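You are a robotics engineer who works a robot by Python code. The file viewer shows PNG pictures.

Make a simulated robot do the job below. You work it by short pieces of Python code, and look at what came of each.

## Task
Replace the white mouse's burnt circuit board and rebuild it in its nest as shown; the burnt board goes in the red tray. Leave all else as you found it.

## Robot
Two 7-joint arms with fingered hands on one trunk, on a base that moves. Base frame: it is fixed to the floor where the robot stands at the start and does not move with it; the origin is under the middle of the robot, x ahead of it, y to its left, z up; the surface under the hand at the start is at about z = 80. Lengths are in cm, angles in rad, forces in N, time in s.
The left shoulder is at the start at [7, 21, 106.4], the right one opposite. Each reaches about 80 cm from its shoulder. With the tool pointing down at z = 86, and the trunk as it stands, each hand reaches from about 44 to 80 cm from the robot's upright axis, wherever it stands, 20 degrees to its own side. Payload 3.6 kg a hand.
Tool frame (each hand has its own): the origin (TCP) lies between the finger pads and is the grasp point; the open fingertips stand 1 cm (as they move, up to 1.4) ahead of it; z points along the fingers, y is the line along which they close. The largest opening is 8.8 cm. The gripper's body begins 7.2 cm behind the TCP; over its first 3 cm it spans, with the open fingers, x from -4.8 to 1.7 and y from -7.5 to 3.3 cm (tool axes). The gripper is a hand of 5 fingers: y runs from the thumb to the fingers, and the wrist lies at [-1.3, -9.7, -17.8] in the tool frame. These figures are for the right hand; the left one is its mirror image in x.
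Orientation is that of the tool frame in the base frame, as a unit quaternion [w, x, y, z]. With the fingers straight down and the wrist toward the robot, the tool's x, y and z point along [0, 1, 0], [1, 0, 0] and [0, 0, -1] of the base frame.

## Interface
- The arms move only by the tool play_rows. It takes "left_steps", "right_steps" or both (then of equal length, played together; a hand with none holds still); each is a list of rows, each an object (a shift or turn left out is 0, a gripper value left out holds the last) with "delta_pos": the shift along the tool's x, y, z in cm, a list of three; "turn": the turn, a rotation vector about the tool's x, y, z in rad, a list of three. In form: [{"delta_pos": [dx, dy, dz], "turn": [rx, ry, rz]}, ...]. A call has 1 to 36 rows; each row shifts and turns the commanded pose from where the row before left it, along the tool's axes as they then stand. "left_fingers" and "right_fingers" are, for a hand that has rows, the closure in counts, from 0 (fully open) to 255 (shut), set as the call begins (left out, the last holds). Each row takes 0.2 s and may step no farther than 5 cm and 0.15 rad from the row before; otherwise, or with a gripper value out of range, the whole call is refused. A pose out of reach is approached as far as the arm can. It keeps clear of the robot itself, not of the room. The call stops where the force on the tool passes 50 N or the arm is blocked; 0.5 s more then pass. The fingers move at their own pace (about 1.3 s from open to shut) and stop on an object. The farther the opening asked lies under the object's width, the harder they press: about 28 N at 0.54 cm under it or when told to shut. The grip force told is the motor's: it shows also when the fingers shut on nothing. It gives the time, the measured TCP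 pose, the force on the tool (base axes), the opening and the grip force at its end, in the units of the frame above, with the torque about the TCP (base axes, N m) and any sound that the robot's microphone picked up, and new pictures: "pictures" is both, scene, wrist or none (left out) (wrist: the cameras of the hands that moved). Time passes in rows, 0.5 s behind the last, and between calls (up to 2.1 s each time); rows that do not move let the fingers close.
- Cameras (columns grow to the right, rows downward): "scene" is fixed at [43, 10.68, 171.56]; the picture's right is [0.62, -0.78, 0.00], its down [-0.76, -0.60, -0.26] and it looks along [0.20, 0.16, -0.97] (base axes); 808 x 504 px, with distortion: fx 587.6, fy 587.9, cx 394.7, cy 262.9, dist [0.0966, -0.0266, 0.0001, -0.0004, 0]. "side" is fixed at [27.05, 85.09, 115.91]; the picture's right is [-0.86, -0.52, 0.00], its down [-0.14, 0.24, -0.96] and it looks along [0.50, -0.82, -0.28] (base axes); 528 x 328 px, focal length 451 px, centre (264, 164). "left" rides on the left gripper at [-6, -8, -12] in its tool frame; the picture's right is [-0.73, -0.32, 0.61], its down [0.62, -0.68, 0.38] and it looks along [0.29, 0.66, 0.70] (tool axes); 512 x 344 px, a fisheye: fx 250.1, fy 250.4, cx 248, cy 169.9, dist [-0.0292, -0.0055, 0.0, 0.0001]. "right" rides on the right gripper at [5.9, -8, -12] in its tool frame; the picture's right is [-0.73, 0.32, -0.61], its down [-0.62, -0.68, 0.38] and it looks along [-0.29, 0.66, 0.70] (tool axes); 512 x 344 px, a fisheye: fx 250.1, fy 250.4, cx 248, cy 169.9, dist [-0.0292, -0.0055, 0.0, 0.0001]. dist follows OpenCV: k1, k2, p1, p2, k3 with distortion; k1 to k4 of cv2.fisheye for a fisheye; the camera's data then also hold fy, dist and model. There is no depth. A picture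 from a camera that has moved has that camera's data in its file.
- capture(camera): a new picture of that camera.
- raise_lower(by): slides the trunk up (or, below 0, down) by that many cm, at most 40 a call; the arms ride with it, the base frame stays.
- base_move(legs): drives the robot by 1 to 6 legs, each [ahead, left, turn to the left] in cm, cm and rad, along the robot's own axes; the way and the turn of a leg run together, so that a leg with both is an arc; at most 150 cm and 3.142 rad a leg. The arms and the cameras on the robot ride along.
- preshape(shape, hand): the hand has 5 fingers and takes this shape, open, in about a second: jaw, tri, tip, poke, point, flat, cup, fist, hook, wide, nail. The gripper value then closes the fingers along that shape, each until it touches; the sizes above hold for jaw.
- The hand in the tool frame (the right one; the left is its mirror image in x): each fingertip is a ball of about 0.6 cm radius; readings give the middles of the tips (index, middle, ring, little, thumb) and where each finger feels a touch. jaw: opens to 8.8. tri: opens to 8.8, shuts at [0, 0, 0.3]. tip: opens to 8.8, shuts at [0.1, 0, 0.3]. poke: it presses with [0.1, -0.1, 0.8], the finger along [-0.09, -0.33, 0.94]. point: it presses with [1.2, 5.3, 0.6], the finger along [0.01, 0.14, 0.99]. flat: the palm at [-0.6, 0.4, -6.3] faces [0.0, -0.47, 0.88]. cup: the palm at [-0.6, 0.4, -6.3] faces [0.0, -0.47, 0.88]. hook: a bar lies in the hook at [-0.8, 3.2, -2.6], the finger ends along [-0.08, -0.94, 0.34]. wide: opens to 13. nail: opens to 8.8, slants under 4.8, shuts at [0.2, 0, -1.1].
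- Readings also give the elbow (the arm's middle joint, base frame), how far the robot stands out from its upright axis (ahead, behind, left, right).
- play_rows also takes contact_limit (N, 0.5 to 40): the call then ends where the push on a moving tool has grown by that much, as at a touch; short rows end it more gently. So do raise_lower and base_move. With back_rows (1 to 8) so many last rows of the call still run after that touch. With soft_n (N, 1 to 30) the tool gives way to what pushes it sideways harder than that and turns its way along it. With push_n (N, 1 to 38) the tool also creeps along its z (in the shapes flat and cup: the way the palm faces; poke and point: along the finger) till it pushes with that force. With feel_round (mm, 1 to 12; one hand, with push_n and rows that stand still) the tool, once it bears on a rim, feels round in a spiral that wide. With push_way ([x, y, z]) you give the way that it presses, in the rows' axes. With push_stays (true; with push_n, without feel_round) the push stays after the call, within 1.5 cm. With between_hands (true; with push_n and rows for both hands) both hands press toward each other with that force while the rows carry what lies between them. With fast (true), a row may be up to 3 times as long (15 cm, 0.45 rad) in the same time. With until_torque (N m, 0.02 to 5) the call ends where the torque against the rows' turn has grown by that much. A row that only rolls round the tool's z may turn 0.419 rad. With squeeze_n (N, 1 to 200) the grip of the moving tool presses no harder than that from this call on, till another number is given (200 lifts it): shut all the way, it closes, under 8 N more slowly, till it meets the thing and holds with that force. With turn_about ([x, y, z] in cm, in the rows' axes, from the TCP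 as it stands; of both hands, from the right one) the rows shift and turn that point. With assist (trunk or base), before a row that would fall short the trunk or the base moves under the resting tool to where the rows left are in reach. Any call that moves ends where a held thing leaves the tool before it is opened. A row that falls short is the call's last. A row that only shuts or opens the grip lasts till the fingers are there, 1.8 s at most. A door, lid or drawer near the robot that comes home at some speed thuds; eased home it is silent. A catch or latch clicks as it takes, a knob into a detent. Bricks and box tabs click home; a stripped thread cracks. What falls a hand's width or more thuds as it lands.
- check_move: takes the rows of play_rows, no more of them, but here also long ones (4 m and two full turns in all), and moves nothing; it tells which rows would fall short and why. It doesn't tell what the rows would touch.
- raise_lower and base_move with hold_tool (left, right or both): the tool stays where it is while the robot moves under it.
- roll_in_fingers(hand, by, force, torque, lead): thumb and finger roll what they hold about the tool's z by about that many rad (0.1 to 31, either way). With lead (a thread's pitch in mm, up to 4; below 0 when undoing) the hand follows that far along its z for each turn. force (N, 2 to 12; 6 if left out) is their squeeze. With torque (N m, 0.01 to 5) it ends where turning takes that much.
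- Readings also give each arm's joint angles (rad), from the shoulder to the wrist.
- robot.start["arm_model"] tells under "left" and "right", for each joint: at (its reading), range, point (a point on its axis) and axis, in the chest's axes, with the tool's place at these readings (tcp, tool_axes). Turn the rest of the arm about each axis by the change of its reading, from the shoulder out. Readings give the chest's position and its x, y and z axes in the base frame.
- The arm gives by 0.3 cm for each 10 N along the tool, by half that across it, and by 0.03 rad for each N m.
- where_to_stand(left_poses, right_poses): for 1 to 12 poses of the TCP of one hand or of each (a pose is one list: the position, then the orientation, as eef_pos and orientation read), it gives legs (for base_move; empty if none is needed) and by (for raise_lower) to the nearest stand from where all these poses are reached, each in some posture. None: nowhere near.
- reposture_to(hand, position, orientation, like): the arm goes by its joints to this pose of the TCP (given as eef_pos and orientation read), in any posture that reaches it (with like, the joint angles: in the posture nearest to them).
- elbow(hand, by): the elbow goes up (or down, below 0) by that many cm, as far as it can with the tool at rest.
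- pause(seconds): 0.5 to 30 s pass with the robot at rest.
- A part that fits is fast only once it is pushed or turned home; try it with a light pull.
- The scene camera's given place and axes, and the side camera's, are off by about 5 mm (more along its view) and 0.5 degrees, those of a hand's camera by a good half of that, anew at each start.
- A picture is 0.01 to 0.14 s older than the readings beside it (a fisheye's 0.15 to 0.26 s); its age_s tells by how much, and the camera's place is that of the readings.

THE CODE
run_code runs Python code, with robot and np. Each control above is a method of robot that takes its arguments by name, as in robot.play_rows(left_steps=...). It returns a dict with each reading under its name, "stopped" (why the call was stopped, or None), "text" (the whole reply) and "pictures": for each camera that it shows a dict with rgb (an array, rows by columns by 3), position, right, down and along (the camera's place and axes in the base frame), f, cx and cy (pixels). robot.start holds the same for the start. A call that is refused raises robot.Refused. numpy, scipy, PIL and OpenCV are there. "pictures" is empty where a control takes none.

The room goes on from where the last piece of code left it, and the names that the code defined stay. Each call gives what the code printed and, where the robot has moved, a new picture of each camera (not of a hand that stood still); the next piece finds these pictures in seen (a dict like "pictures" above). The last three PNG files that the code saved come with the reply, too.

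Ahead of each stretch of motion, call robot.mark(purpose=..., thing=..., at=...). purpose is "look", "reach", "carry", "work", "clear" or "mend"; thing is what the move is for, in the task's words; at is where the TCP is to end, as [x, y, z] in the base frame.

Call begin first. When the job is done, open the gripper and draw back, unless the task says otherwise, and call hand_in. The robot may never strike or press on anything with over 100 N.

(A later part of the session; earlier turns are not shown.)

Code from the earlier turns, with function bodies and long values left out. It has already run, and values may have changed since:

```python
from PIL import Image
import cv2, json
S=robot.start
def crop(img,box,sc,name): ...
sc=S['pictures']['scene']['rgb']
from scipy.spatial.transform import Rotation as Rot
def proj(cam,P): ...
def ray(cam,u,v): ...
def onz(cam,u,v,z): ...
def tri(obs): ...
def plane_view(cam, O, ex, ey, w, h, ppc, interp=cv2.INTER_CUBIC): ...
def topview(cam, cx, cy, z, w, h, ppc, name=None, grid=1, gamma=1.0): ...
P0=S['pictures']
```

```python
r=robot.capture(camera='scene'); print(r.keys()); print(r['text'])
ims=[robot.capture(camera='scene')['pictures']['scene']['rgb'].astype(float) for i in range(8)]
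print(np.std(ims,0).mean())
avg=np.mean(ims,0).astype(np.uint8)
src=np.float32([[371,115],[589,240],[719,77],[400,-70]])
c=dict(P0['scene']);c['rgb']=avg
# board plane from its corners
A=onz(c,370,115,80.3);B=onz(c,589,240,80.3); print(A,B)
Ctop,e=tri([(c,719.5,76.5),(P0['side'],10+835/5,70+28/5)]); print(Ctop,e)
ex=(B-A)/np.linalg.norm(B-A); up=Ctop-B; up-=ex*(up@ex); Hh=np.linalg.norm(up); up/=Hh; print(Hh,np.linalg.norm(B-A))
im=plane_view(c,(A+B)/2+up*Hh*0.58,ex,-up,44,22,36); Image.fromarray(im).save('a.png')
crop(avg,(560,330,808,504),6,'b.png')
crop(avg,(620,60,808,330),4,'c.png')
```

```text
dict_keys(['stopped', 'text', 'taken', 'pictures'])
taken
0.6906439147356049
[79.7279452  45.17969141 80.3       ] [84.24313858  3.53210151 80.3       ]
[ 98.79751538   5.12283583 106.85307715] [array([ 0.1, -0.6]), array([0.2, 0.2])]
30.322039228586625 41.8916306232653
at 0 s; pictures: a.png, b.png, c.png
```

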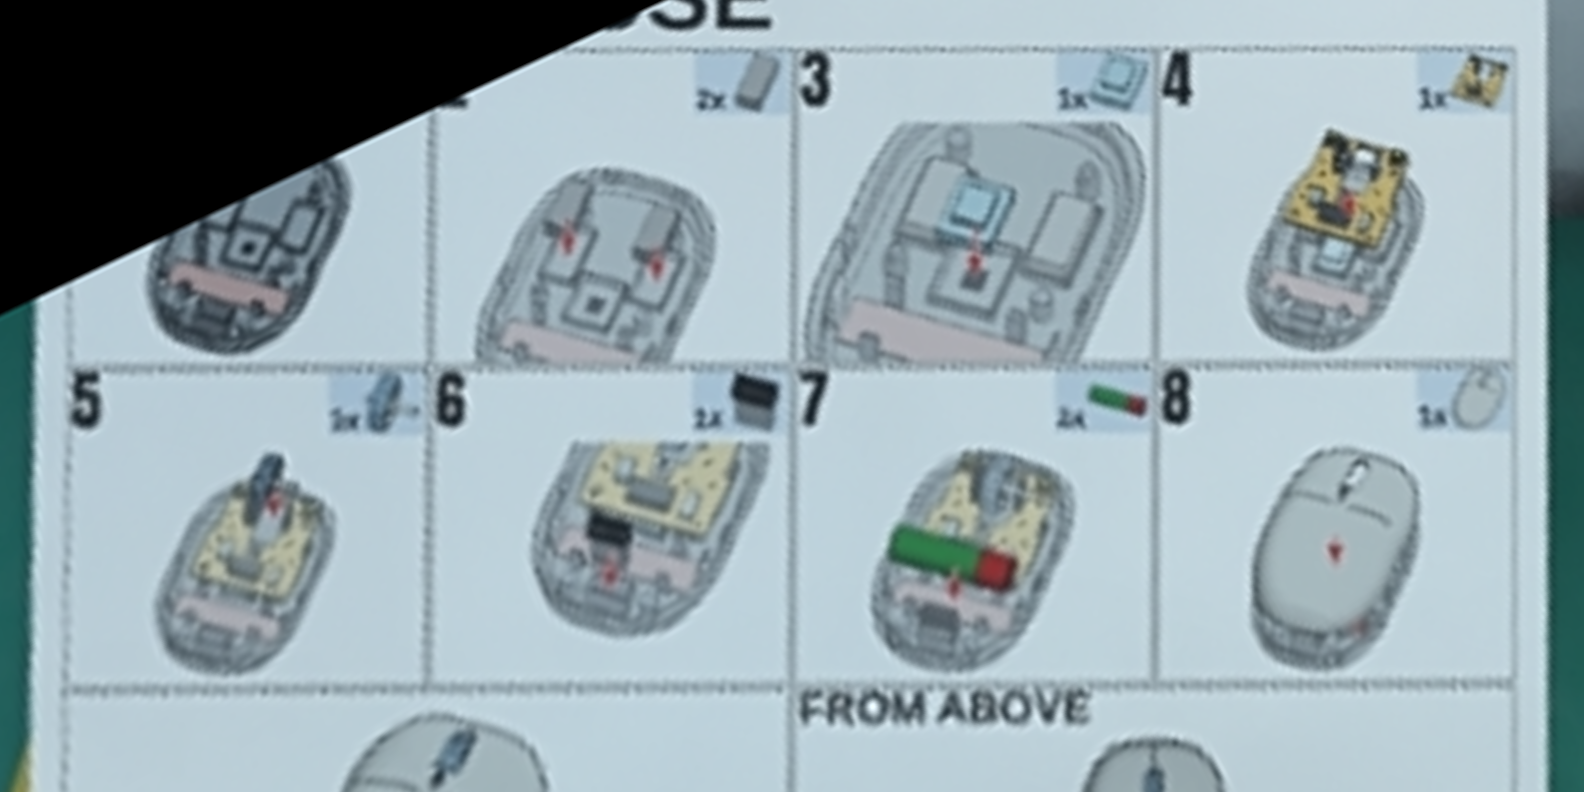

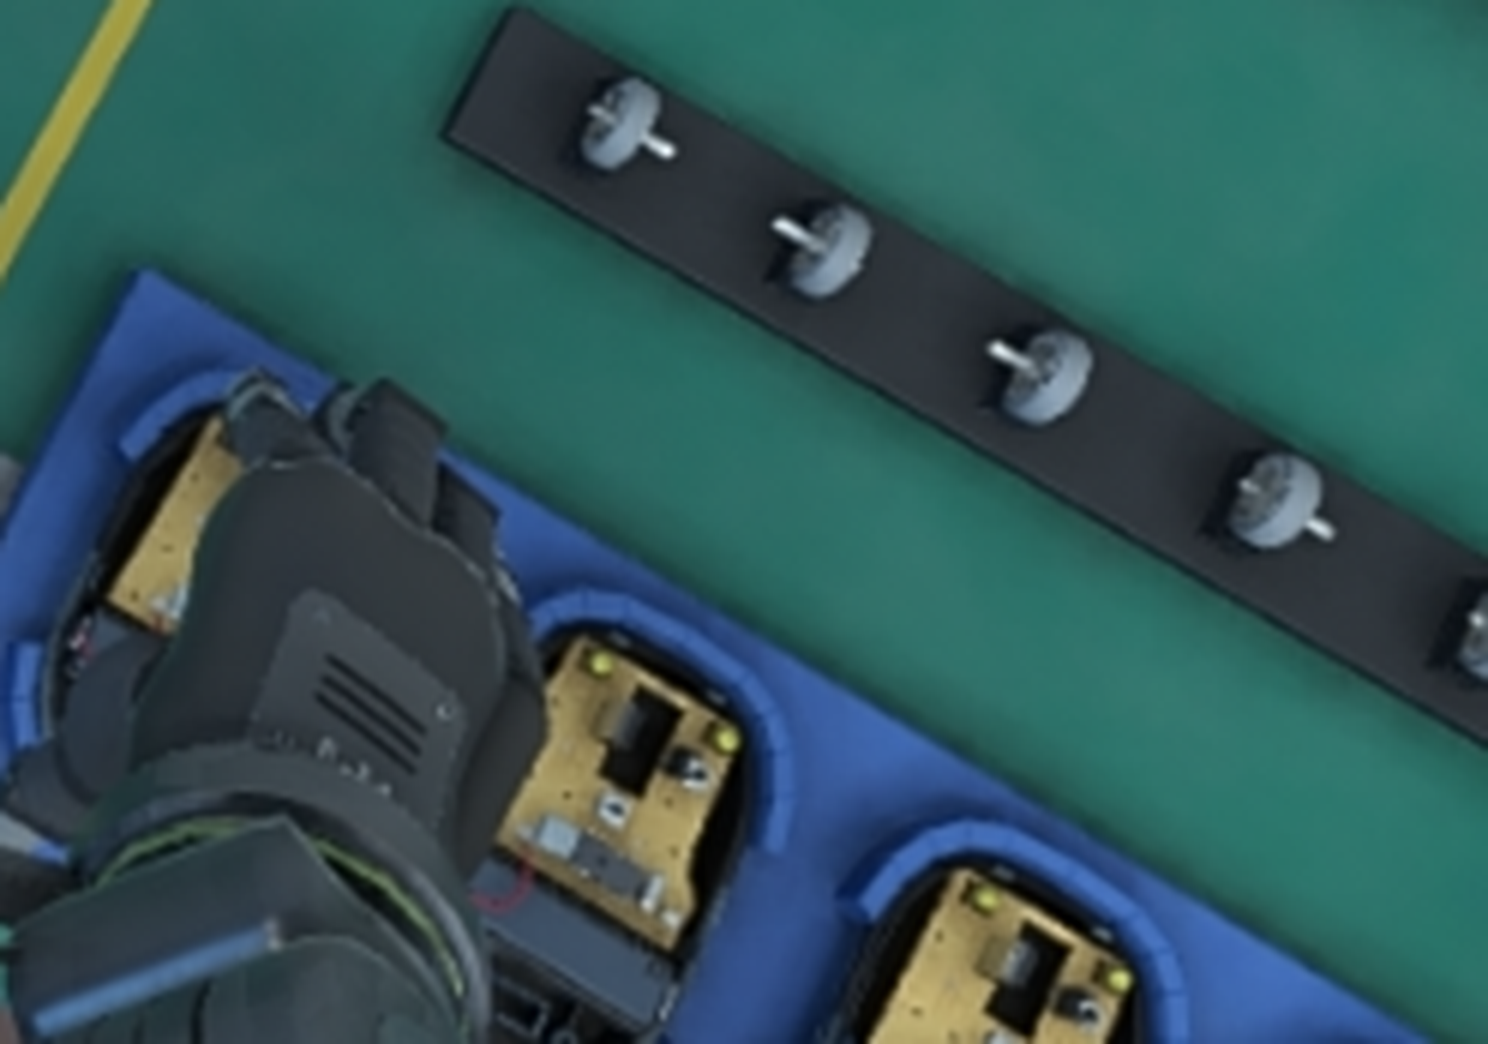

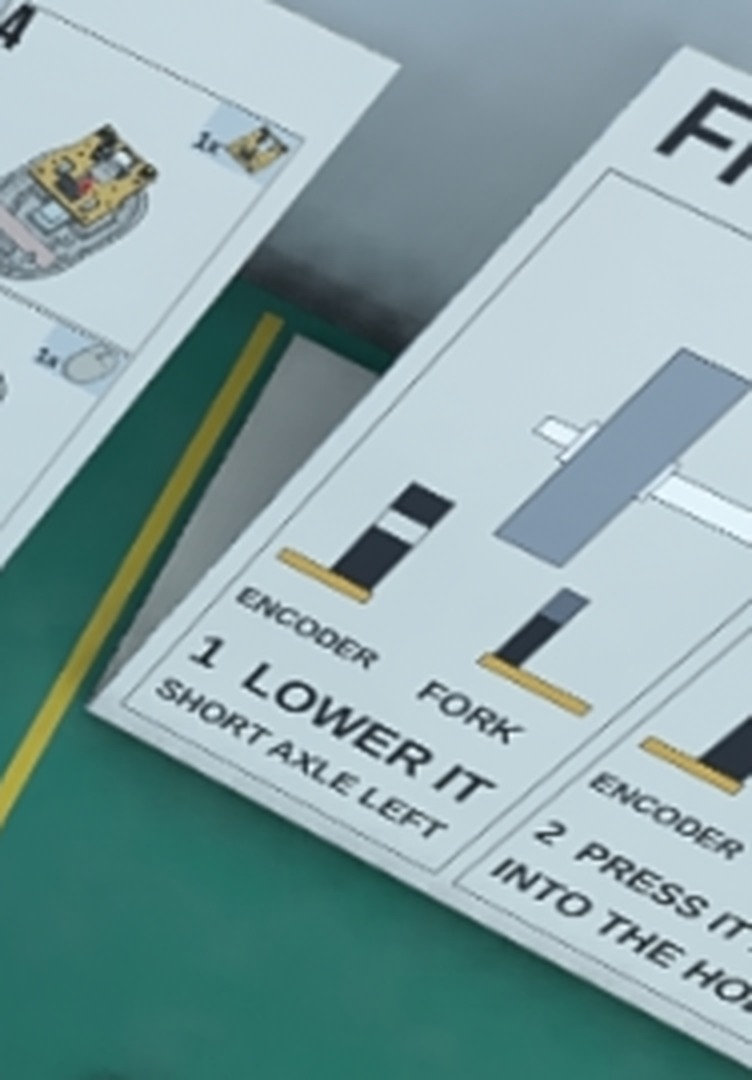

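```python
sc0=c; sd0=P0['side']; R0=P0['right']; L0=P0['left']
def s5(x,y): return (340+(x+.5)/5-.5,190+(y+.5)/5-.5)
def d7(x,y): return (190+(x+.5)/7-.5,170+(y+.5)/7-.5)
def r5(x,y): return ((x+.5)/5-.5,(y+.5)/5-.5)
def l4(x,y): return (120+(x+.5)/4-.5,(y+.5)/4-.5)
pts={
'nestFL':[(sc0,*s5(291,366)),(sd0,*d7(577,527)),(L0,*l4(827,287))],
'nestRL':[(sc0,*s5(61,725)),(sd0,*d7(1117,640)),(L0,*l4(1074,427))],
'nestRR':[(sc0,*s5(320,892)),(sd0,*d7(1210,478)),(L0,*l4(1207,266))],
'nestFR':[(sc0,*s5(546,520)),(R0,*r5(277,418))],
'matRL':[(sc0,*s5(466,257)),(sd0,*d7(398,474)),(R0,*r5(292,218)),(L0,*l4(785,217))],
'matFL':[(sc0,*s5(589,60)),(sd0,*d7(136,421)),(R0,*r5(453,112)),(L0,*l4(696,181))],
'matRR':[(sc0,*s5(1066,610)),(sd0,*d7(699,207)),(R0,*r5(806,588))],
'brdRL':[(sc0,*s5(862,435)),(sd0,*d7(566,272)),(R0,*r5(624,396))],
'brdRR':[(sc0,*s5(993,509)),(sd0,*d7(618,210)),(R0,*r5(746,470))],
'dpi':[(sc0,*s5(330,566)),(sd0,*d7(852,366)),(R0,*r5(33,368)),(L0,*l4(951,196))],
'screwL':[(sc0,*s5(139,527)),(sd0,*d7(825,639)),(L0,*l4(922,386))],
}
for k,o in pts.items():
    p,e=tri(o); print(k,np.round(p,2),e)
AM=S['arm_model']
def fk(hand,q):
    m=AM[hand]; R=np.eye(3);t=np.zeros(3); pts=[]
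    for i in range(7):
        a=np.array(m['axis'][i]);a/=np.linalg.norm(a);p=np.array(m['point'][i])
        pts.append(R@p+t)
        Ri=Rot.from_rotvec(a*(q[i]-m['at'][i])).as_matrix()
        t=t+R@(p-Ri@p); R=R@Ri
    return R@np.array(m['tcp'])+t, R@np.array(m['tool_axes']).T, pts
psi=0.108
U=np.array([np.cos(psi),np.sin(psi),0]);V=np.array([-np.sin(psi),np.cos(psi),0]);EZ=np.array([0,0,1.])
def Rdown(yaw):
    y=np.array([np.cos(yaw),np.sin(yaw),0]);z=-EZ; return np.stack([np.cross(y,z),y,z],1)
def quat(R):
    q=Rot.from_matrix(R).as_quat(); return [q[3],q[0],q[1],q[2]]
def Rq(q): return Rot.from_quat([q[1],q[2],q[3],q[0]]).as_matrix()
RL=Rdown(psi-np.pi/2);RR=Rdown(psi+np.pi/2);RN=Rdown(psi)
def PZ(p,R): return [float(a) for a in list(p)+quat(R)]
r=robot.where_to_stand(left_poses=[PZ([57.5,19.8,83],RL),PZ([57.5,19.8,90],RL),PZ([74,7.6,81.5],RL),PZ([74,7.6,88],RL),PZ([73.5,60,84],Rdown(-0.6))],right_poses=[PZ([55.6,19.6,83],RR),PZ([55.6,19.6,91],RR),PZ([63,7,81],RR),PZ([59.3,20,84.5],RN)])
print(r)
```

```text
nestFL [61.8  24.79 81.6 ] [array([0.8, 1.5]), array([0.6, 0.8]), array([-2.3, -0.3])]
nestRL [48.52 23.21 81.62] [array([1.1, 1.8]), array([1.4, 0.2]), array([-3.4,  0.2])]
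nestRR [49.56 14.07 81.63] [array([0.5, 0.7]), array([1.2, 0.3]), array([-1.9, -0.3])]
nestFR [63.06 15.72 81.41] [array([ 0.3, -0.2]), array([-0.4,  0.2])]
matRL [68.43 22.78 80.73] [array([1., 1.]), array([ 0. , -0.1]), array([-0.7,  0.9]), array([-1.6,  0.1])]
matFL [76.23 23.73 80.75] [array([0.8, 1.2]), array([-0., -0.]), array([-0.7,  1.3]), array([-1.9, -0.3])]
matRR [71.02  1.38 80.74] [array([ 0.8, -0.3]), array([ 0.1, -0.1]), array([-0.9,  0.2])]
brdRL [71.4   9.47 81.28] [array([0.9, 0.5]), array([-0.8, -0.5]), array([-1.4,  0.6])]
brdRR [71.98  5.01 81.67] [array([ 0.9, -0.3]), array([-0.1, -0.3]), array([-1.3,  0.6])]
dpi [57.08 19.63 85.06] [array([0.7, 0.4]), array([0.4, 0.2]), array([-0.4,  0.5]), array([-1.2, -0. ])]
screwL [54.86 25.42 80.86] [array([0.7, 1.6]), array([0.5, 0.5]), array([-2.3, -0.1])]
{'stopped': None, 'text': 'legs: [[22.5, 15.0, 0.0]]\nby: 0.0', 'legs': [[22.5, 15.0, 0.0]], 'by': 0.0, 'pictures': {}}
at 0 s; pictures: scene, side
```

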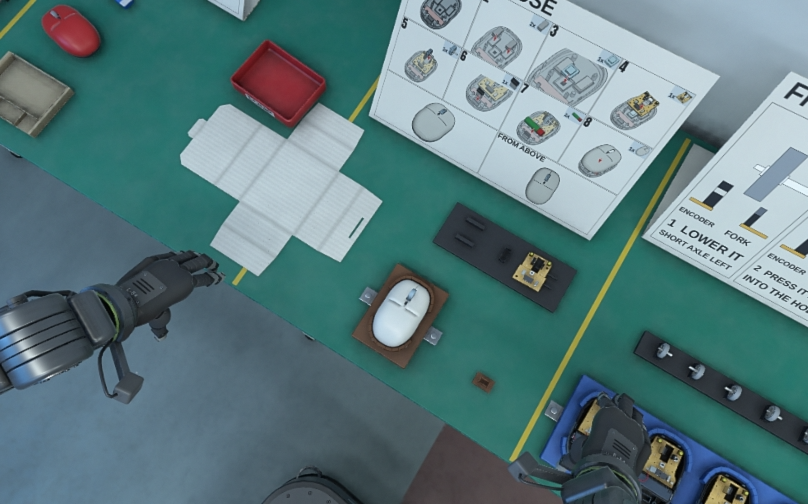

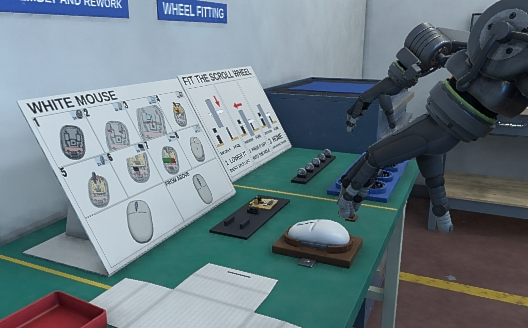

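```python
from scipy.optimize import least_squares
def rodr(a,th):
    K=np.array([[0,-a[2],a[1]],[a[2],0,-a[0]],[-a[1],a[0],0]]); return np.eye(3)+np.sin(th)*K+(1-np.cos(th))*K@K
MM={h:dict(ax=[np.array(a)/np.linalg.norm(a) for a in AM[h]['axis']],pt=[np.array(p) for p in AM[h]['point']],at=np.array(AM[h]['at']),rg=np.array(AM[h]['range']),tcp=np.array(AM[h]['tcp']),R=np.array(AM[h]['tool_axes']).T) for h in AM}
def fkJ(hand,q):
    m=MM[hand];R=np.eye(3);t=np.zeros(3);P=[];A=[]
    for i in range(7):
        P.append(R@m['pt'][i]+t);A.append(R@m['ax'][i])
        Ri=rodr(m['ax'][i],q[i]-m['at'][i]); t=t+R@(m['pt'][i]-Ri@m['pt'][i]);R=R@Ri
    p=R@m['tcp']+t;P=np.array(P);A=np.array(A)
    J=np.vstack([np.cross(A,p-P).T,A.T*30])
    return p,R@m['R'],J,P
def ik(hand,p,R,q0,it=60):
    m=MM[hand];q=np.array(q0,float);lo,hi=m['rg'].T
    for k in range(it):
        pc,Rc,J,P=fkJ(hand,q)
        e=np.r_[p-pc,30*Rot.from_matrix(R@Rc.T).as_rotvec()]
        Jp=J.T@np.linalg.inv(J@J.T+np.eye(6)*0.5)
        g=np.exp(-(q-lo)*6)-np.exp(-(hi-q)*6)
        dq=Jp@e+(np.eye(7)-Jp@J)@g*(0.5 if k<it-5 else 0)
        n=np.abs(dq).max(); dq*=min(1,0.3/max(n,1e-9)); q=np.clip(q+dq,lo,hi)
    pc,Rc,J,P=fkJ(hand,q); err=np.linalg.norm(np.r_[p-pc,30*Rot.from_matrix(R@Rc.T).as_rotvec()])
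    return q,err,np.minimum(q-lo,hi-q),P
def ikw(hand,p,R,stand,q0=None):
    bx,by,hd,cz=stand; Rb=rodr(EZ,hd)
    q,err,mg,P=ik(hand,Rb.T@(np.array(p,float)-[bx,by,cz]),Rb.T@R,MM[hand]['at'] if q0 is None else q0)
    return q,err,mg,(P@Rb.T+[bx,by,cz])
poses=[('left',[57.5,19.8,83],RL),('left',[57.5,19.8,90],RL),('left',[74,7.6,81.5],RL),('left',[74,7.6,87],RL),('left',[73.5,60,84],Rdown(-0.2)),('right',[55.6,19.6,83],RR),('right',[55.6,19.6,90],RR),('right',[63,7,81],RR),('right',[59.3,20,84.5],RN),('left',[57.5,19.8,83],RN),('left',[74,7.6,81.5],RN)]
import time;t0=time.time()
for st in [(x,y,0.108,z) for x in (12,18,22) for y in (12,18) for z in (106,116,124)]:
    out=[]
    for h,p,R in poses:
        q,err,mg,P=ikw(h,p,R,st); out.append('%5.2f(%d)'%(mg.min() if err<0.2 else -err,mg.argmin()+1))
    print(st,' '.join(out))
print(time.time()-t0)
```

```text
(12, 12, 0.108, 106) -3.56(1) -0.45(2) -33.59(1) -31.29(1) -6.54(1) -14.97(7) -13.30(7) -28.87(7)  0.36(6) -9.92(1) -35.47(1)
(12, 12, 0.108, 116) -14.05(1) -6.33(1) -39.71(1) -36.06(1) -19.26(1) -18.18(7) -15.79(7) -34.20(7)  0.30(6) -19.37(1) -41.87(1)
(12, 12, 0.108, 124) -22.91(1) -15.24(1) -45.72(1) -41.56(1) -30.48(1) -22.70(7) -18.61(7) -40.51(7)  0.29(6) -28.64(1) -48.55(1)
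(12, 18, 0.108, 106) -10.47(1) -6.66(2) -38.67(1) -36.58(1) -0.66(1) -17.73(7) -15.61(7) -32.25(7)  0.34(6) -18.23(1) -42.30(1)
(12, 18, 0.108, 116) -19.19(1) -12.75(1) -44.28(1) -40.93(1) -15.08(1) -21.42(7) -18.74(7) -37.74(7)  0.29(6) -26.53(1) -48.21(1)
(12, 18, 0.108, 124) -27.41(1) -20.16(1) -50.06(1) -46.00(1) -26.98(1) -25.91(7) -21.87(7) -44.06(7)  0.29(5) -34.97(1) -54.45(1)
(18, 12, 0.108, 106)  0.01(2)  0.07(2) -27.31(1) -24.69(1)  0.12(1) -7.33(7) -6.87(7) -23.69(7)  0.34(6) -8.92(1) -31.50(1)
(18, 12, 0.108, 116) -9.77(1) -1.40(1) -34.15(1) -30.09(1) -10.32(1)  0.06(3) -7.13(7) -28.44(7)  0.25(6) -19.03(1) -38.45(1)
(18, 12, 0.108, 124) -19.81(1) -10.84(1) -40.79(1) -36.21(1) -24.19(1)  0.10(3)  0.06(3) -33.73(7)  0.20(6) -28.83(1) -45.61(1)
(18, 18, 0.108, 106) -6.43(1) -3.19(2) -33.10(1) -30.75(1)  0.19(1) -11.27(7) -9.86(7) -27.77(7)  0.24(4) -17.66(1) -38.83(1)
(18, 18, 0.108, 116) -16.46(1) -8.92(1) -39.26(1) -35.59(1) -5.52(1) -10.62(7) -11.54(7) -32.92(7)  0.22(6) -26.56(1) -45.22(1)
(18, 18, 0.108, 124) -25.01(1) -17.17(1) -45.64(1) -41.37(1) -16.56(1)  0.04(3) -9.98(7) -38.27(7)  0.18(6) -35.25(1) -51.92(1)
(22, 12, 0.108, 106)  0.05(2)  0.12(2) -23.61(1) -20.80(1)  0.28(1)  0.02(7) -2.07(7) -20.39(7)  0.31(4) -9.08(1) -29.51(1)
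(22, 12, 0.108, 116) -7.83(1)  0.01(2) -30.89(1) -26.58(1) -3.57(1)  0.26(3)  0.18(3) -24.46(7)  0.22(6) -19.88(1) -36.82(1)
(22, 12, 0.108, 124) -19.26(1) -9.24(1) -37.98(1) -33.03(1) -18.06(1)  0.26(3)  0.26(3) -29.18(7)  0.15(6) -29.12(1) -44.30(1)
(22, 18, 0.108, 106) -4.64(1) -1.59(2) -29.87(1) -27.36(1)  0.32(1) -5.08(7) -5.69(7) -25.18(7)  0.13(4) -17.22(1) -37.13(1)
(22, 18, 0.108, 116) -14.50(1) -7.35(1) -37.11(1) -32.52(1)  0.03(1)  0.15(3)  0.02(3) -30.05(7)  0.18(3) -26.32(1) -43.85(1)
(22, 18, 0.108, 124) -24.05(1) -15.64(1) -43.06(1) -38.83(1) -16.12(1)  0.19(3)  0.16(3) -34.96(7)  0.12(6) -34.24(1) -50.87(1)
12.603095531463623
at 0 s; pictures: none, as the robot has not moved
```

```python
rng=np.random.default_rng(0)
def ikmulti(h,p,R,st,n=30):
    lo,hi=MM[h]['rg'].T; sols=[]
    for i in range(n):
        q,err,mg,P=ikw(h,p,R,st,lo+(hi-lo)*rng.random(7))
        if err<0.2: sols.append((mg.min(),q,P[3]))
    sols.sort(key=lambda s:-s[0]); out=[]
    for s in sols:
        if all(np.abs(s[1]-o[1]).max()>0.6 for o in out): out.append(s)
    return out
st=(18,15,0.108,114)
for h,p,R in poses:
    print(h,p,np.round(R[:,1],2))
    for m,q,e in ikmulti(h,p,R,st,24)[:5]: print('   %.2f'%m,np.round(q,2),np.round(e))
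```

```text
left [57.5, 19.8, 83] [ 0.11 -0.99  0.  ]
   0.56 [ 1.22  0.66 -1.59  1.95  1.43 -0.84 -0.34] [ 45.  56. 105.]
   0.10 [ 1.92  0.35 -2.46  1.95 -0.82  0.14  2.35] [ 50.  48. 122.]
left [57.5, 19.8, 90] [ 0.11 -0.99  0.  ]
   0.48 [ 1.67  0.64 -1.9   2.03  1.71 -0.67 -0.3 ] [ 47.  55. 116.]
   0.15 [ 1.16  0.66 -1.31  2.03 -1.68  1.09  2.85] [ 45.  56. 104.]
left [74, 7.6, 81.5] [ 0.11 -0.99  0.  ]
   0.36 [ 1.29 -0.04 -1.59  0.83  1.86 -0.91 -0.89] [ 52.  35. 105.]
   0.36 [ 1.31 -0.05 -1.64  0.83 -1.22  0.89  2.24] [ 52.  35. 106.]
left [74, 7.6, 87] [ 0.11 -0.99  0.  ]
   0.40 [ 1.39  0.   -1.59  0.94  1.89 -0.95 -0.79] [ 53.  37. 109.]
   0.40 [ 1.39  0.   -1.59  0.94 -1.26  0.95  2.35] [ 53.  37. 109.]
left [73.5, 60, 84] [ 0.98 -0.2   0.  ]
   0.74 [ 1.46  1.07 -1.82  1.31  1.69 -0.58 -0.12] [ 37.  64. 112.]
   0.55 [ 0.93  1.02 -0.98  1.31  1.35 -0.87 -0.15] [ 35.  63. 105.]
   0.34 [ 1.71 -0.05  2.22  1.31  1.98  1.04  1.31] [ 53.  41. 117.]
   0.00 [-1.15  2.41  0.25  1.31  0.11  0.24  2.03] [ 43.  59. 121.]
right [55.6, 19.6, 83] [-0.11  0.99  0.  ]
   0.50 [ 1.17  0.64 -1.56  2.01  1.33 -0.87 -0.25] [ 53. -19. 104.]
   0.19 [ 0.88  0.6  -1.23  2.01 -1.91  1.11  2.81] [ 50. -18.  98.]
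   0.01 [ 1.99  0.22 -2.56  2.01 -2.37 -0.04 -2.28] [ 56.  -7. 124.]
right [55.6, 19.6, 90] [-0.11  0.99  0.  ]
   0.42 [ 1.4   0.66 -1.6   2.09  1.5  -0.89 -0.17] [ 54. -19. 110.]
   0.13 [ 2.14  0.33 -2.44  2.09 -0.7   0.17  2.4 ] [ 54. -11. 128.]
   0.06 [ 1.17  0.64 -1.34  2.09 -1.73  1.08  2.94] [ 53. -19. 104.]
right [63, 7, 81] [-0.11  0.99  0.  ]
   0.68 [ 1.39  0.9  -1.82  1.82  1.88 -0.73 -0.9 ] [ 50. -25. 109.]
   0.62 [ 1.48  0.88 -1.94  1.82 -1.19  0.67  2.21] [ 51. -25. 111.]
right [59.3, 20, 84.5] [0.99 0.11 0.  ]
   0.26 [ 1.91  0.08 -2.3   2.12 -2.28  1.15 -0.83] [ 56.  -2. 123.]
   0.25 [ 1.9   0.09 -2.29  2.12  0.86 -1.17  2.3 ] [ 57.  -3. 122.]
left [57.5, 19.8, 83] [0.99 0.11 0.  ]
   0.22 [ 1.88  0.08 -2.34  2.17 -2.35  1.19 -0.75] [ 52.  40. 122.]
   0.21 [ 1.87  0.09 -2.33  2.18  0.79 -1.2   2.38] [ 52.  40. 121.]
left [74, 7.6, 81.5] [0.99 0.11 0.  ]
   0.25 [ 1.46 -0.15 -1.94  1.19  0.9  -1.15  1.63] [ 53.  33. 110.]
   0.23 [ 1.51 -0.17 -2.01  1.19 -2.18  1.1  -1.48] [ 53.  32. 111.]
at 0 s; pictures: none, as the robot has not moved
```

```python
qG=np.array([1.3,0.5,-1.6,1.6,1.5,-0.85,-0.4]); qR0=np.array(S['right_joint angles'])
poses=[('left',[55.6,19.6,83],RL,qG),('left',[55.6,19.6,91],RL,qG),('left',[69,29,81],RL,qG),('left',[74,7.6,81.5],RL,qG),('left',[74,7.6,87],RL,qG),('left',[73.5,60,84],Rdown(-0.9),qG),('right',[59.3,20,84],RN,qR0),('right',[59.3,20,90],RN,qR0),('right',[58,-5,92],RN,qR0),('right',[59.3,20,84],RR,qG)]
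for st in [(x,y,hd,z) for x in (13,16) for y in (10,15,20) for hd in (0,0.108) for z in (108,114,120)]:
    out=[]
    for h,p,R,q0 in poses:
        q,err,mg,P=ikw(h,p,R,st,q0); out.append('%5.2f(%d)'%(mg.min() if err<0.2 else -err,mg.argmin()+1))
    print(st,' '.join(out))
for u,v in [(262,503),(300,470),(330,477),(359,503)]:
    print([np.round(onz(sc0,u,v,z)[:2],1) for z in (20,30,40)])
```

```text
(13, 10, 0, 108)  0.50(4)  0.47(4)  0.42(6)  0.44(6)  0.41(6) -2.00(6)  0.34(6)  0.36(2)  0.19(4)  0.59(6)
(13, 10, 0, 114)  0.56(4)  0.48(4)  0.46(6)  0.46(6)  0.45(6) -2.98(6)  0.31(6)  0.34(6)  0.19(4)  0.62(6)
(13, 10, 0, 120)  0.67(4)  0.54(4)  0.48(6)  0.35(4)  0.46(6) -4.55(6)  0.29(6)  0.31(6)  0.25(4)  0.60(2)
(13, 10, 0.108, 108)  0.59(4)  0.54(6)  0.39(6)  0.32(2)  0.32(6) -2.93(6)  0.34(6)  0.37(6)  0.10(4)  0.61(6)
(13, 10, 0.108, 114)  0.65(6)  0.58(4)  0.42(6) -0.22(2)  0.31(2) -4.26(6)  0.30(6)  0.34(6)  0.11(4)  0.64(6)
(13, 10, 0.108, 120)  0.70(6)  0.63(6)  0.43(6) -2.76(2) -0.43(2) -4.87(4)  0.28(6)  0.30(6)  0.17(4)  0.68(6)
(13, 15, 0, 108)  0.52(4)  0.49(4)  0.47(6)  0.42(2)  0.39(6)  0.20(6)  0.36(6)  0.40(6)  0.18(4)  0.59(6)
(13, 15, 0, 114)  0.59(4)  0.50(4)  0.51(6)  0.33(2)  0.41(2)  0.20(6)  0.32(6)  0.36(6)  0.19(4)  0.62(6)
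(13, 15, 0, 120)  0.70(4)  0.56(4)  0.53(6) -1.71(2)  0.31(2) -1.49(6)  0.30(6)  0.32(6)  0.24(4)  0.65(6)
(13, 15, 0.108, 108)  0.62(4)  0.58(6)  0.44(6) -0.52(2)  0.12(2) -0.41(6)  0.33(6)  0.37(6)  0.09(4)  0.60(6)
(13, 15, 0.108, 114)  0.67(6)  0.60(4)  0.47(6) -2.25(2) -0.61(2) -1.40(4)  0.29(6)  0.33(6)  0.10(4)  0.64(6)
(13, 15, 0.108, 120)  0.71(6)  0.66(6)  0.48(6) -4.56(2) -2.41(2) -2.92(4)  0.27(6)  0.29(6)  0.16(4)  0.68(6)
(13, 20, 0, 108)  0.57(4)  0.54(4)  0.51(6)  0.16(2)  0.23(2)  0.35(6)  0.35(6)  0.39(6)  0.20(4)  0.57(6)
(13, 20, 0, 114)  0.64(4)  0.56(4)  0.55(6) -1.64(2)  0.13(2)  0.39(6)  0.32(6)  0.35(6)  0.21(4)  0.61(6)
(13, 20, 0, 120)  0.74(6)  0.61(4)  0.57(6) -4.03(2) -1.81(2)  0.39(6)  0.30(6)  0.32(6)  0.26(4)  0.64(6)
(13, 20, 0.108, 108)  0.65(6)  0.60(6)  0.48(6) -3.62(2) -2.96(2)  0.30(6)  0.31(6)  0.34(4)  0.13(4)  0.58(6)
(13, 20, 0.108, 114)  0.68(6)  0.64(6)  0.50(6) -4.81(2) -3.70(2)  0.32(6)  0.27(6)  0.31(6)  0.14(4)  0.62(6)
(13, 20, 0.108, 120)  0.72(6)  0.67(6)  0.52(6) -6.84(2) -4.94(2) -0.45(4)  0.26(6)  0.27(6)  0.19(4)  0.67(6)
(16, 10, 0, 108)  0.37(4)  0.34(4)  0.46(6)  0.52(6)  0.48(6)  0.11(6)  0.31(2)  0.34(2)  0.07(4)  0.62(6)
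(16, 10, 0, 114)  0.45(4)  0.36(4)  0.51(6)  0.55(6)  0.52(6) -0.26(6)  0.28(6)  0.31(2)  0.08(4)  0.65(6)
(16, 10, 0, 120)  0.56(4)  0.42(4)  0.54(6)  0.56(6)  0.55(6) -2.04(4)  0.25(6)  0.28(6)  0.14(4)  0.65(2)
(16, 10, 0.108, 108)  0.47(4)  0.44(4)  0.44(6)  0.46(6)  0.43(6) -0.82(6)  0.32(6)  0.37(6) -0.56(4)  0.63(6)
(16, 10, 0.108, 114)  0.54(4)  0.45(4)  0.48(6)  0.43(2)  0.46(6) -1.83(6)  0.28(6)  0.32(6)  0.00(4)  0.66(6)
(16, 10, 0.108, 120)  0.65(4)  0.51(4)  0.50(6)  0.31(2)  0.42(2) -3.40(6)  0.24(6)  0.28(6)  0.06(4)  0.70(6)
(16, 15, 0, 108)  0.40(4)  0.37(4)  0.51(6)  0.52(6)  0.48(6)  0.29(6)  0.35(6)  0.39(6)  0.06(4)  0.61(6)
(16, 15, 0, 114)  0.47(4)  0.38(4)  0.56(6)  0.49(2)  0.52(6)  0.33(6)  0.30(6)  0.35(6)  0.07(4)  0.64(6)
(16, 15, 0, 120)  0.58(4)  0.44(4)  0.59(6)  0.40(2)  0.49(2)  0.33(6)  0.26(6)  0.30(6)  0.13(4)  0.68(6)
(16, 15, 0.108, 108)  0.49(4)  0.46(4)  0.49(6)  0.32(2)  0.35(2)  0.25(6)  0.32(6)  0.37(6) -0.72(4)  0.62(6)
(16, 15, 0.108, 114)  0.56(4)  0.48(4)  0.52(6)  0.25(2)  0.32(2)  0.27(6)  0.27(6)  0.32(6)  0.00(4)  0.66(6)
(16, 15, 0.108, 120)  0.67(4)  0.54(4)  0.55(6) -1.09(2)  0.24(2) -0.38(6)  0.23(6)  0.27(6)  0.06(4)  0.70(6)
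(16, 20, 0, 108)  0.45(4)  0.42(4)  0.55(6)  0.37(2)  0.39(2)  0.39(6)  0.34(6)  0.34(4)  0.09(4)  0.60(6)
(16, 20, 0, 114)  0.52(4)  0.44(4)  0.59(6)  0.31(2)  0.37(2)  0.45(6)  0.28(6)  0.34(6)  0.10(4)  0.63(6)
(16, 20, 0, 120)  0.63(4)  0.49(4)  0.63(6)  0.09(2)  0.30(2)  0.48(6)  0.26(6)  0.28(6)  0.16(4)  0.67(6)
(16, 20, 0.108, 108)  0.55(4)  0.52(4)  0.53(6)  0.10(2)  0.15(2)  0.37(6)  0.27(4)  0.25(4)  0.02(4)  0.57(4)
(16, 20, 0.108, 114)  0.62(4)  0.53(4)  0.56(6) -0.68(2)  0.09(2)  0.42(6)  0.24(6)  0.27(4)  0.03(4)  0.64(4)
(16, 20, 0.108, 120)  0.72(6)  0.59(4)  0.58(6) -4.03(2) -0.92(2)  0.43(6)  0.21(6)  0.24(6)  0.09(4)  0.69(6)
[array([ 8.8, 23.6]), array([11.1, 22.8]), array([13.3, 21.9])]
[array([19.7, 21.4]), array([21.3, 20.7]), array([22.8, 19.9])]
[array([23. , 14.7]), array([24.3, 14.4]), array([25.6, 14.1])]
[array([22.9,  5.5]), array([24.2,  5.9]), array([25.5,  6.2])]
at 0 s; pictures: none, as the robot has not moved
```

```python
st0=(0.17,0.21,0,106.42)
tgt=np.array([40,16,96.])
q1,err,mg,P=ikw('left',tgt,RL,st0,qG); print(np.round(q1,2),err,np.round(mg,2),np.round(P[3]))
q0=np.array(S['left_joint angles'])
for s in np.linspace(0,1,11):
    p,R,J,P=fkJ('left',q0+(q1-q0)*s); o=np.array([0.17,.21,106.42])
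    print('%.1f'%s,np.round(p+o),'wrist',np.round(P[5]+o),'elbow',np.round(P[3]+o),'cam',np.round(p+o+R@[-6,-8,-12]))
print(S['text'][:50])
import inspect
print([a for a in dir(robot) if not a.startswith('_')])
```

```text
[ 2.03  1.14 -1.86  2.12  2.15 -1.04 -0.6 ] 4.629202705378545e-14 [0.94 1.43 0.71 0.4  0.71 0.38 2.4 ] [ 21.  48. 113.]
0.0 [38. 39. 98.] wrist [ 28.  40. 115.] elbow [  4.  52. 103.] cam [ 29.  33. 110.]
0.1 [38. 36. 96.] wrist [ 29.  41. 114.] elbow [  5.  51. 101.] cam [ 29.  33. 108.]
0.2 [39. 33. 95.] wrist [ 31.  40. 112.] elbow [ 7. 51. 99.] cam [ 30.  32. 108.]
0.3 [40. 29. 95.] wrist [ 32.  38. 111.] elbow [ 9. 51. 98.] cam [ 30.  30. 107.]
0.4 [40. 25. 95.] wrist [ 34.  36. 111.] elbow [12. 50. 98.] cam [ 31.  28. 107.]
0.5 [40. 21. 95.] wrist [ 36.  34. 111.] elbow [15. 50. 99.] cam [ 31.  27. 107.]
0.6 [40. 18. 96.] wrist [ 38.  31. 111.] elbow [ 18.  49. 100.] cam [ 32.  25. 107.]
0.7 [40. 16. 96.] wrist [ 39.  28. 112.] elbow [ 20.  49. 103.] cam [ 32.  23. 107.]
0.8 [39. 15. 96.] wrist [ 39.  27. 112.] elbow [ 21.  48. 106.] cam [ 32.  23. 107.]
0.9 [40. 15. 96.] wrist [ 40.  26. 113.] elbow [ 22.  48. 109.] cam [ 33.  22. 108.]
1.0 [40. 16. 96.] wrist [ 40.  26. 114.] elbow [ 21.  48. 113.] cam [ 33.  23. 108.]
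t: 0.0
left_eef_pos: [37.89, 39.22, 97.31]
left_or
['Refused', 'start']
at 0 s; pictures: none, as the robot has not moved
```

```python
LOG=[]
def show(r,hands=('left','right')):
    global last
    last=r
    print('t',r.get('t'),'stopped:',r['stopped'])
    for h in hands:
        if h+'_eef_pos' in r:
            print(' ',h,r[h+'_eef_pos'],r[h+'_orientation'],'F',r[h+'_contact_force'],'T',r[h+'_wrist_torque'],'gap',r[h+'_finger_gap'],'grip',r[h+'_gripper_force'],'q',r[h+'_joint angles'])
    known=('t:','left_','right_','trunk','robot x','stands out','chest')
    for l in r['text'].split('\n'):
        if l and (not l.startswith(known) or 'touch' in l or 'mean' in l): print('  |',l)
robot.mark(purpose='reach',thing="white mouse's cover",at=[55,32,96])
r=robot.reposture_to(hand='left',position=[40,16,96],orientation=[float(a) for a in quat(RL)],like=[1.7,1.1,-1.6,2.12,1.9,-1.05,-0.5]); show(r)
r=robot.base_move(legs=[[15,16,0]]); show(r); print(r['text'])
```

```text
t 4.6 stopped: None
  left [40.06, 16.03, 96.04] [0.002, 0.998, 0.056, -0.001] F [0.2, 0.5, 0.4] T [-0.01, 0.04, -0.03] gap 8.81 grip 0.1 q [1.62, 1.162, -1.391, 2.135, 2.011, -1.173, -0.504]
  right [56.07, -8.83, 96.3] [0.001, 0.707, 0.707, -0.001] F [0.1, 0.5, -0.7] T [0.02, 0.02, -0.02] gap 8.76 grip 0.1 q [1.763, 0.611, -1.58, 1.819, -2.004, 1.407, -1.897]
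t 6.7 stopped: None
  left [55.36, 32.02, 95.95] [0.002, 0.998, 0.056, -0.001] F [0.0, 0.5, 0.7] T [-0.01, 0.0, -0.02] gap 8.81 grip 0.0 q [1.621, 1.162, -1.389, 2.136, 2.012, -1.175, -0.504]
  right [71.36, 7.36, 96.31] [-0.001, 0.708, 0.706, -0.002] F [1.1, -0.4, 0.5] T [-0.04, 0.01, -0.01] gap 8.76 grip 0.0 q [1.763, 0.609, -1.58, 1.819, -2.004, 1.407, -1.897]
t: 6.7
left_eef_pos: [55.36, 32.02, 95.95]
left_orientation: [0.002, 0.998, 0.056, -0.001]
left_contact_force: [0.0, 0.5, 0.7]
left_wrist_torque: [-0.01, 0.0, -0.02]
left_finger_gap: 8.81
left_gripper_force: 0.0
left_shape: jaw
left_fingertips: [[-0.51, 4.96, 0.15], [0.91, 5.02, 0.29], [2.28, 4.91, 0.03], [3.6, 4.82, -1.56], [-0.02, -4.98, 0.04]]
left_joint angles: [1.621, 1.162, -1.389, 2.136, 2.012, -1.175, -0.504]
left_elbow: [37.02, 64.45, 108.35]
right_eef_pos: [71.36, 7.36, 96.31]
right_orientation: [-0.001, 0.708, 0.706, -0.002]
right_contact_force: [1.1, -0.4, 0.5]
right_wrist_torque: [-0.04, 0.01, -0.01]
right_finger_gap: 8.76
right_gripper_force: 0.0
right_shape: jaw
right_fingertips: [[0.55, 4.89, 0.17], [-0.87, 4.91, 0.28], [-2.23, 4.97, 0.0], [-3.57, 4.78, -1.57], [-0.04, -5.05, 0.09]]
right_joint angles: [1.763, 0.609, -1.58, 1.819, -2.004, 1.407, -1.897]
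right_elbow: [48.4, -20.04, 112.25]
trunk travel left (down, up): [-60.6, 33.4]
robot x, y, heading: [15.26, 15.78, -0.001]
stands out: [62.6, 26.7, 54.9, 42.1]
chest position: [15.56, 16.31, 106.93]
chest axes: [[1.0, -0.0032, -0.0035], [0.0032, 1.0, -0.0012], [0.0035, 0.0012, 1.0]]
at 7 s; pictures: scene, right, left, side
```

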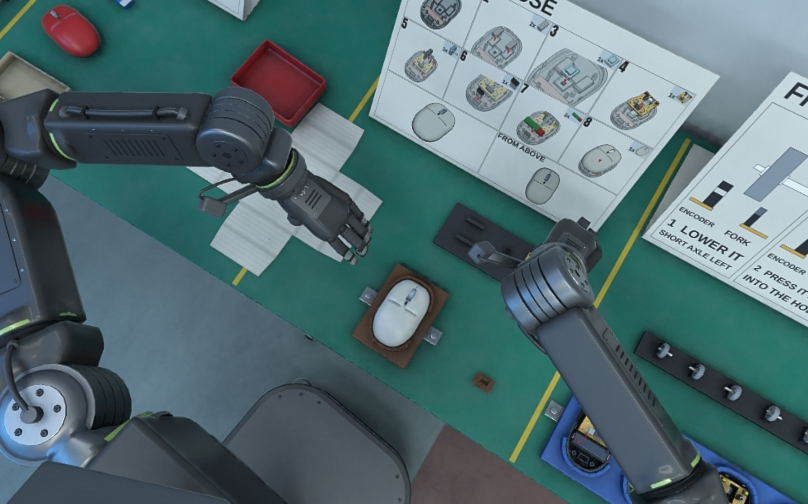

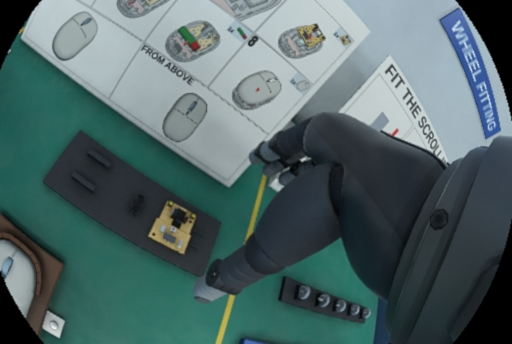

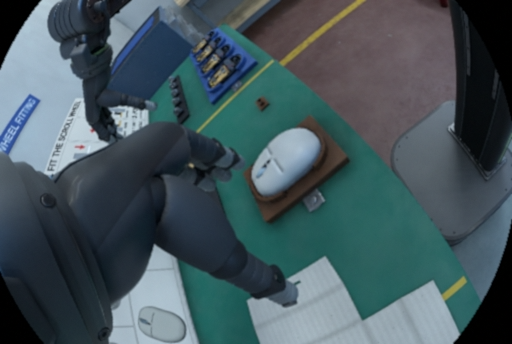

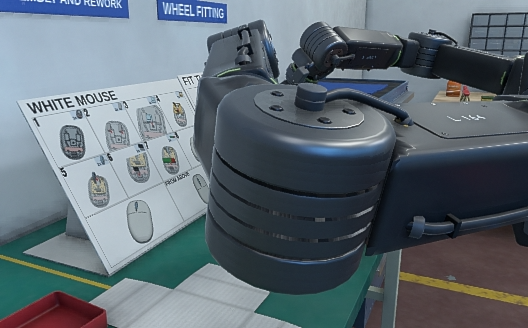

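```python
VIEWS={}
def grab(name,camname,n=4):
    ps=[robot.capture(camera=camname)['pictures'][camname] for i in range(n)]
    c=dict(ps[-1]); c['rgb']=np.round(np.mean([p['rgb'].astype(float) for p in ps],0)).astype(np.uint8); c['name']=camname
    for k in ('position','right','down','along'): c[k]=np.mean([p[k] for p in ps],0)
    if camname in('left','right'):
        c['tcp']=np.array(last[camname+'_eef_pos']); c['Rt']=Rq(last[camname+'_orientation'])
    VIEWS[name]=c; return c
for nm,cc,k in (('S0',sc0,'scene'),('D0',sd0,'side'),('R0',R0,'right'),('L0',L0,'left')):
    d=dict(cc); d['name']=k; VIEWS[nm]=d
    if k in('left','right'): d['tcp']=np.array(S[k+'_eef_pos']); d['Rt']=Rq(S[k+'_orientation'])
grab('L1','left');grab('R1','right')
for k in ('L0','L1','R0','R1'):
    c=VIEWS[k]; print(k,np.round(c['Rt'].T@(c['position']-c['tcp']),3),np.round(c['Rt'].T@c['right'],4),np.round(c['Rt'].T@c['along'],4))
CAL={k:np.zeros(6) for k in('scene','side','left','right')}; VCAL={}
def apply(c,d):
    R=np.stack([c['right'],c['down'],c['along']],1)
    u,s,vt=np.linalg.svd(R);R=u@vt
    c2=dict(c); c2['position']=c['position']+R@d[:3]; R2=R@Rot.from_rotvec(d[3:]).as_matrix()
    c2['right'],c2['down'],c2['along']=R2.T; return c2
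def cam(k): 
    c=VIEWS[k]; return apply(c,CAL[c['name']]+VCAL.get(k,np.zeros(6)))
a=[topview(cam(k),64,22,80.2,66,44,11,grid=5) for k in('S0','L1','R1','L0')]
Image.fromarray(np.vstack([np.hstack(a[:2]),np.hstack(a[2:])])).save('a.png')
topview(cam('R1'),74,10,81.5,16,11,80,'b.png',grid=1,gamma=0.7)
crop(VIEWS['L1']['rgb'],(180,90,370,240),7,'c.png')
```

```text
L0 [ -5.884  -7.99  -11.973] [-0.725  -0.3241  0.6077] [0.2898 0.6569 0.6961]
L1 [ -5.928  -8.135 -11.959] [-0.7267 -0.3248  0.6054] [0.2862 0.6578 0.6967]
R0 [  6.133  -7.713 -12.13 ] [-0.7266  0.3238 -0.6059] [-0.2893  0.6559  0.6973]
R1 [  6.     -7.998 -12.095] [-0.725   0.3225 -0.6086] [-0.2899  0.6588  0.6943]
at 7 s; pictures: a.png, b.png, c.png
```

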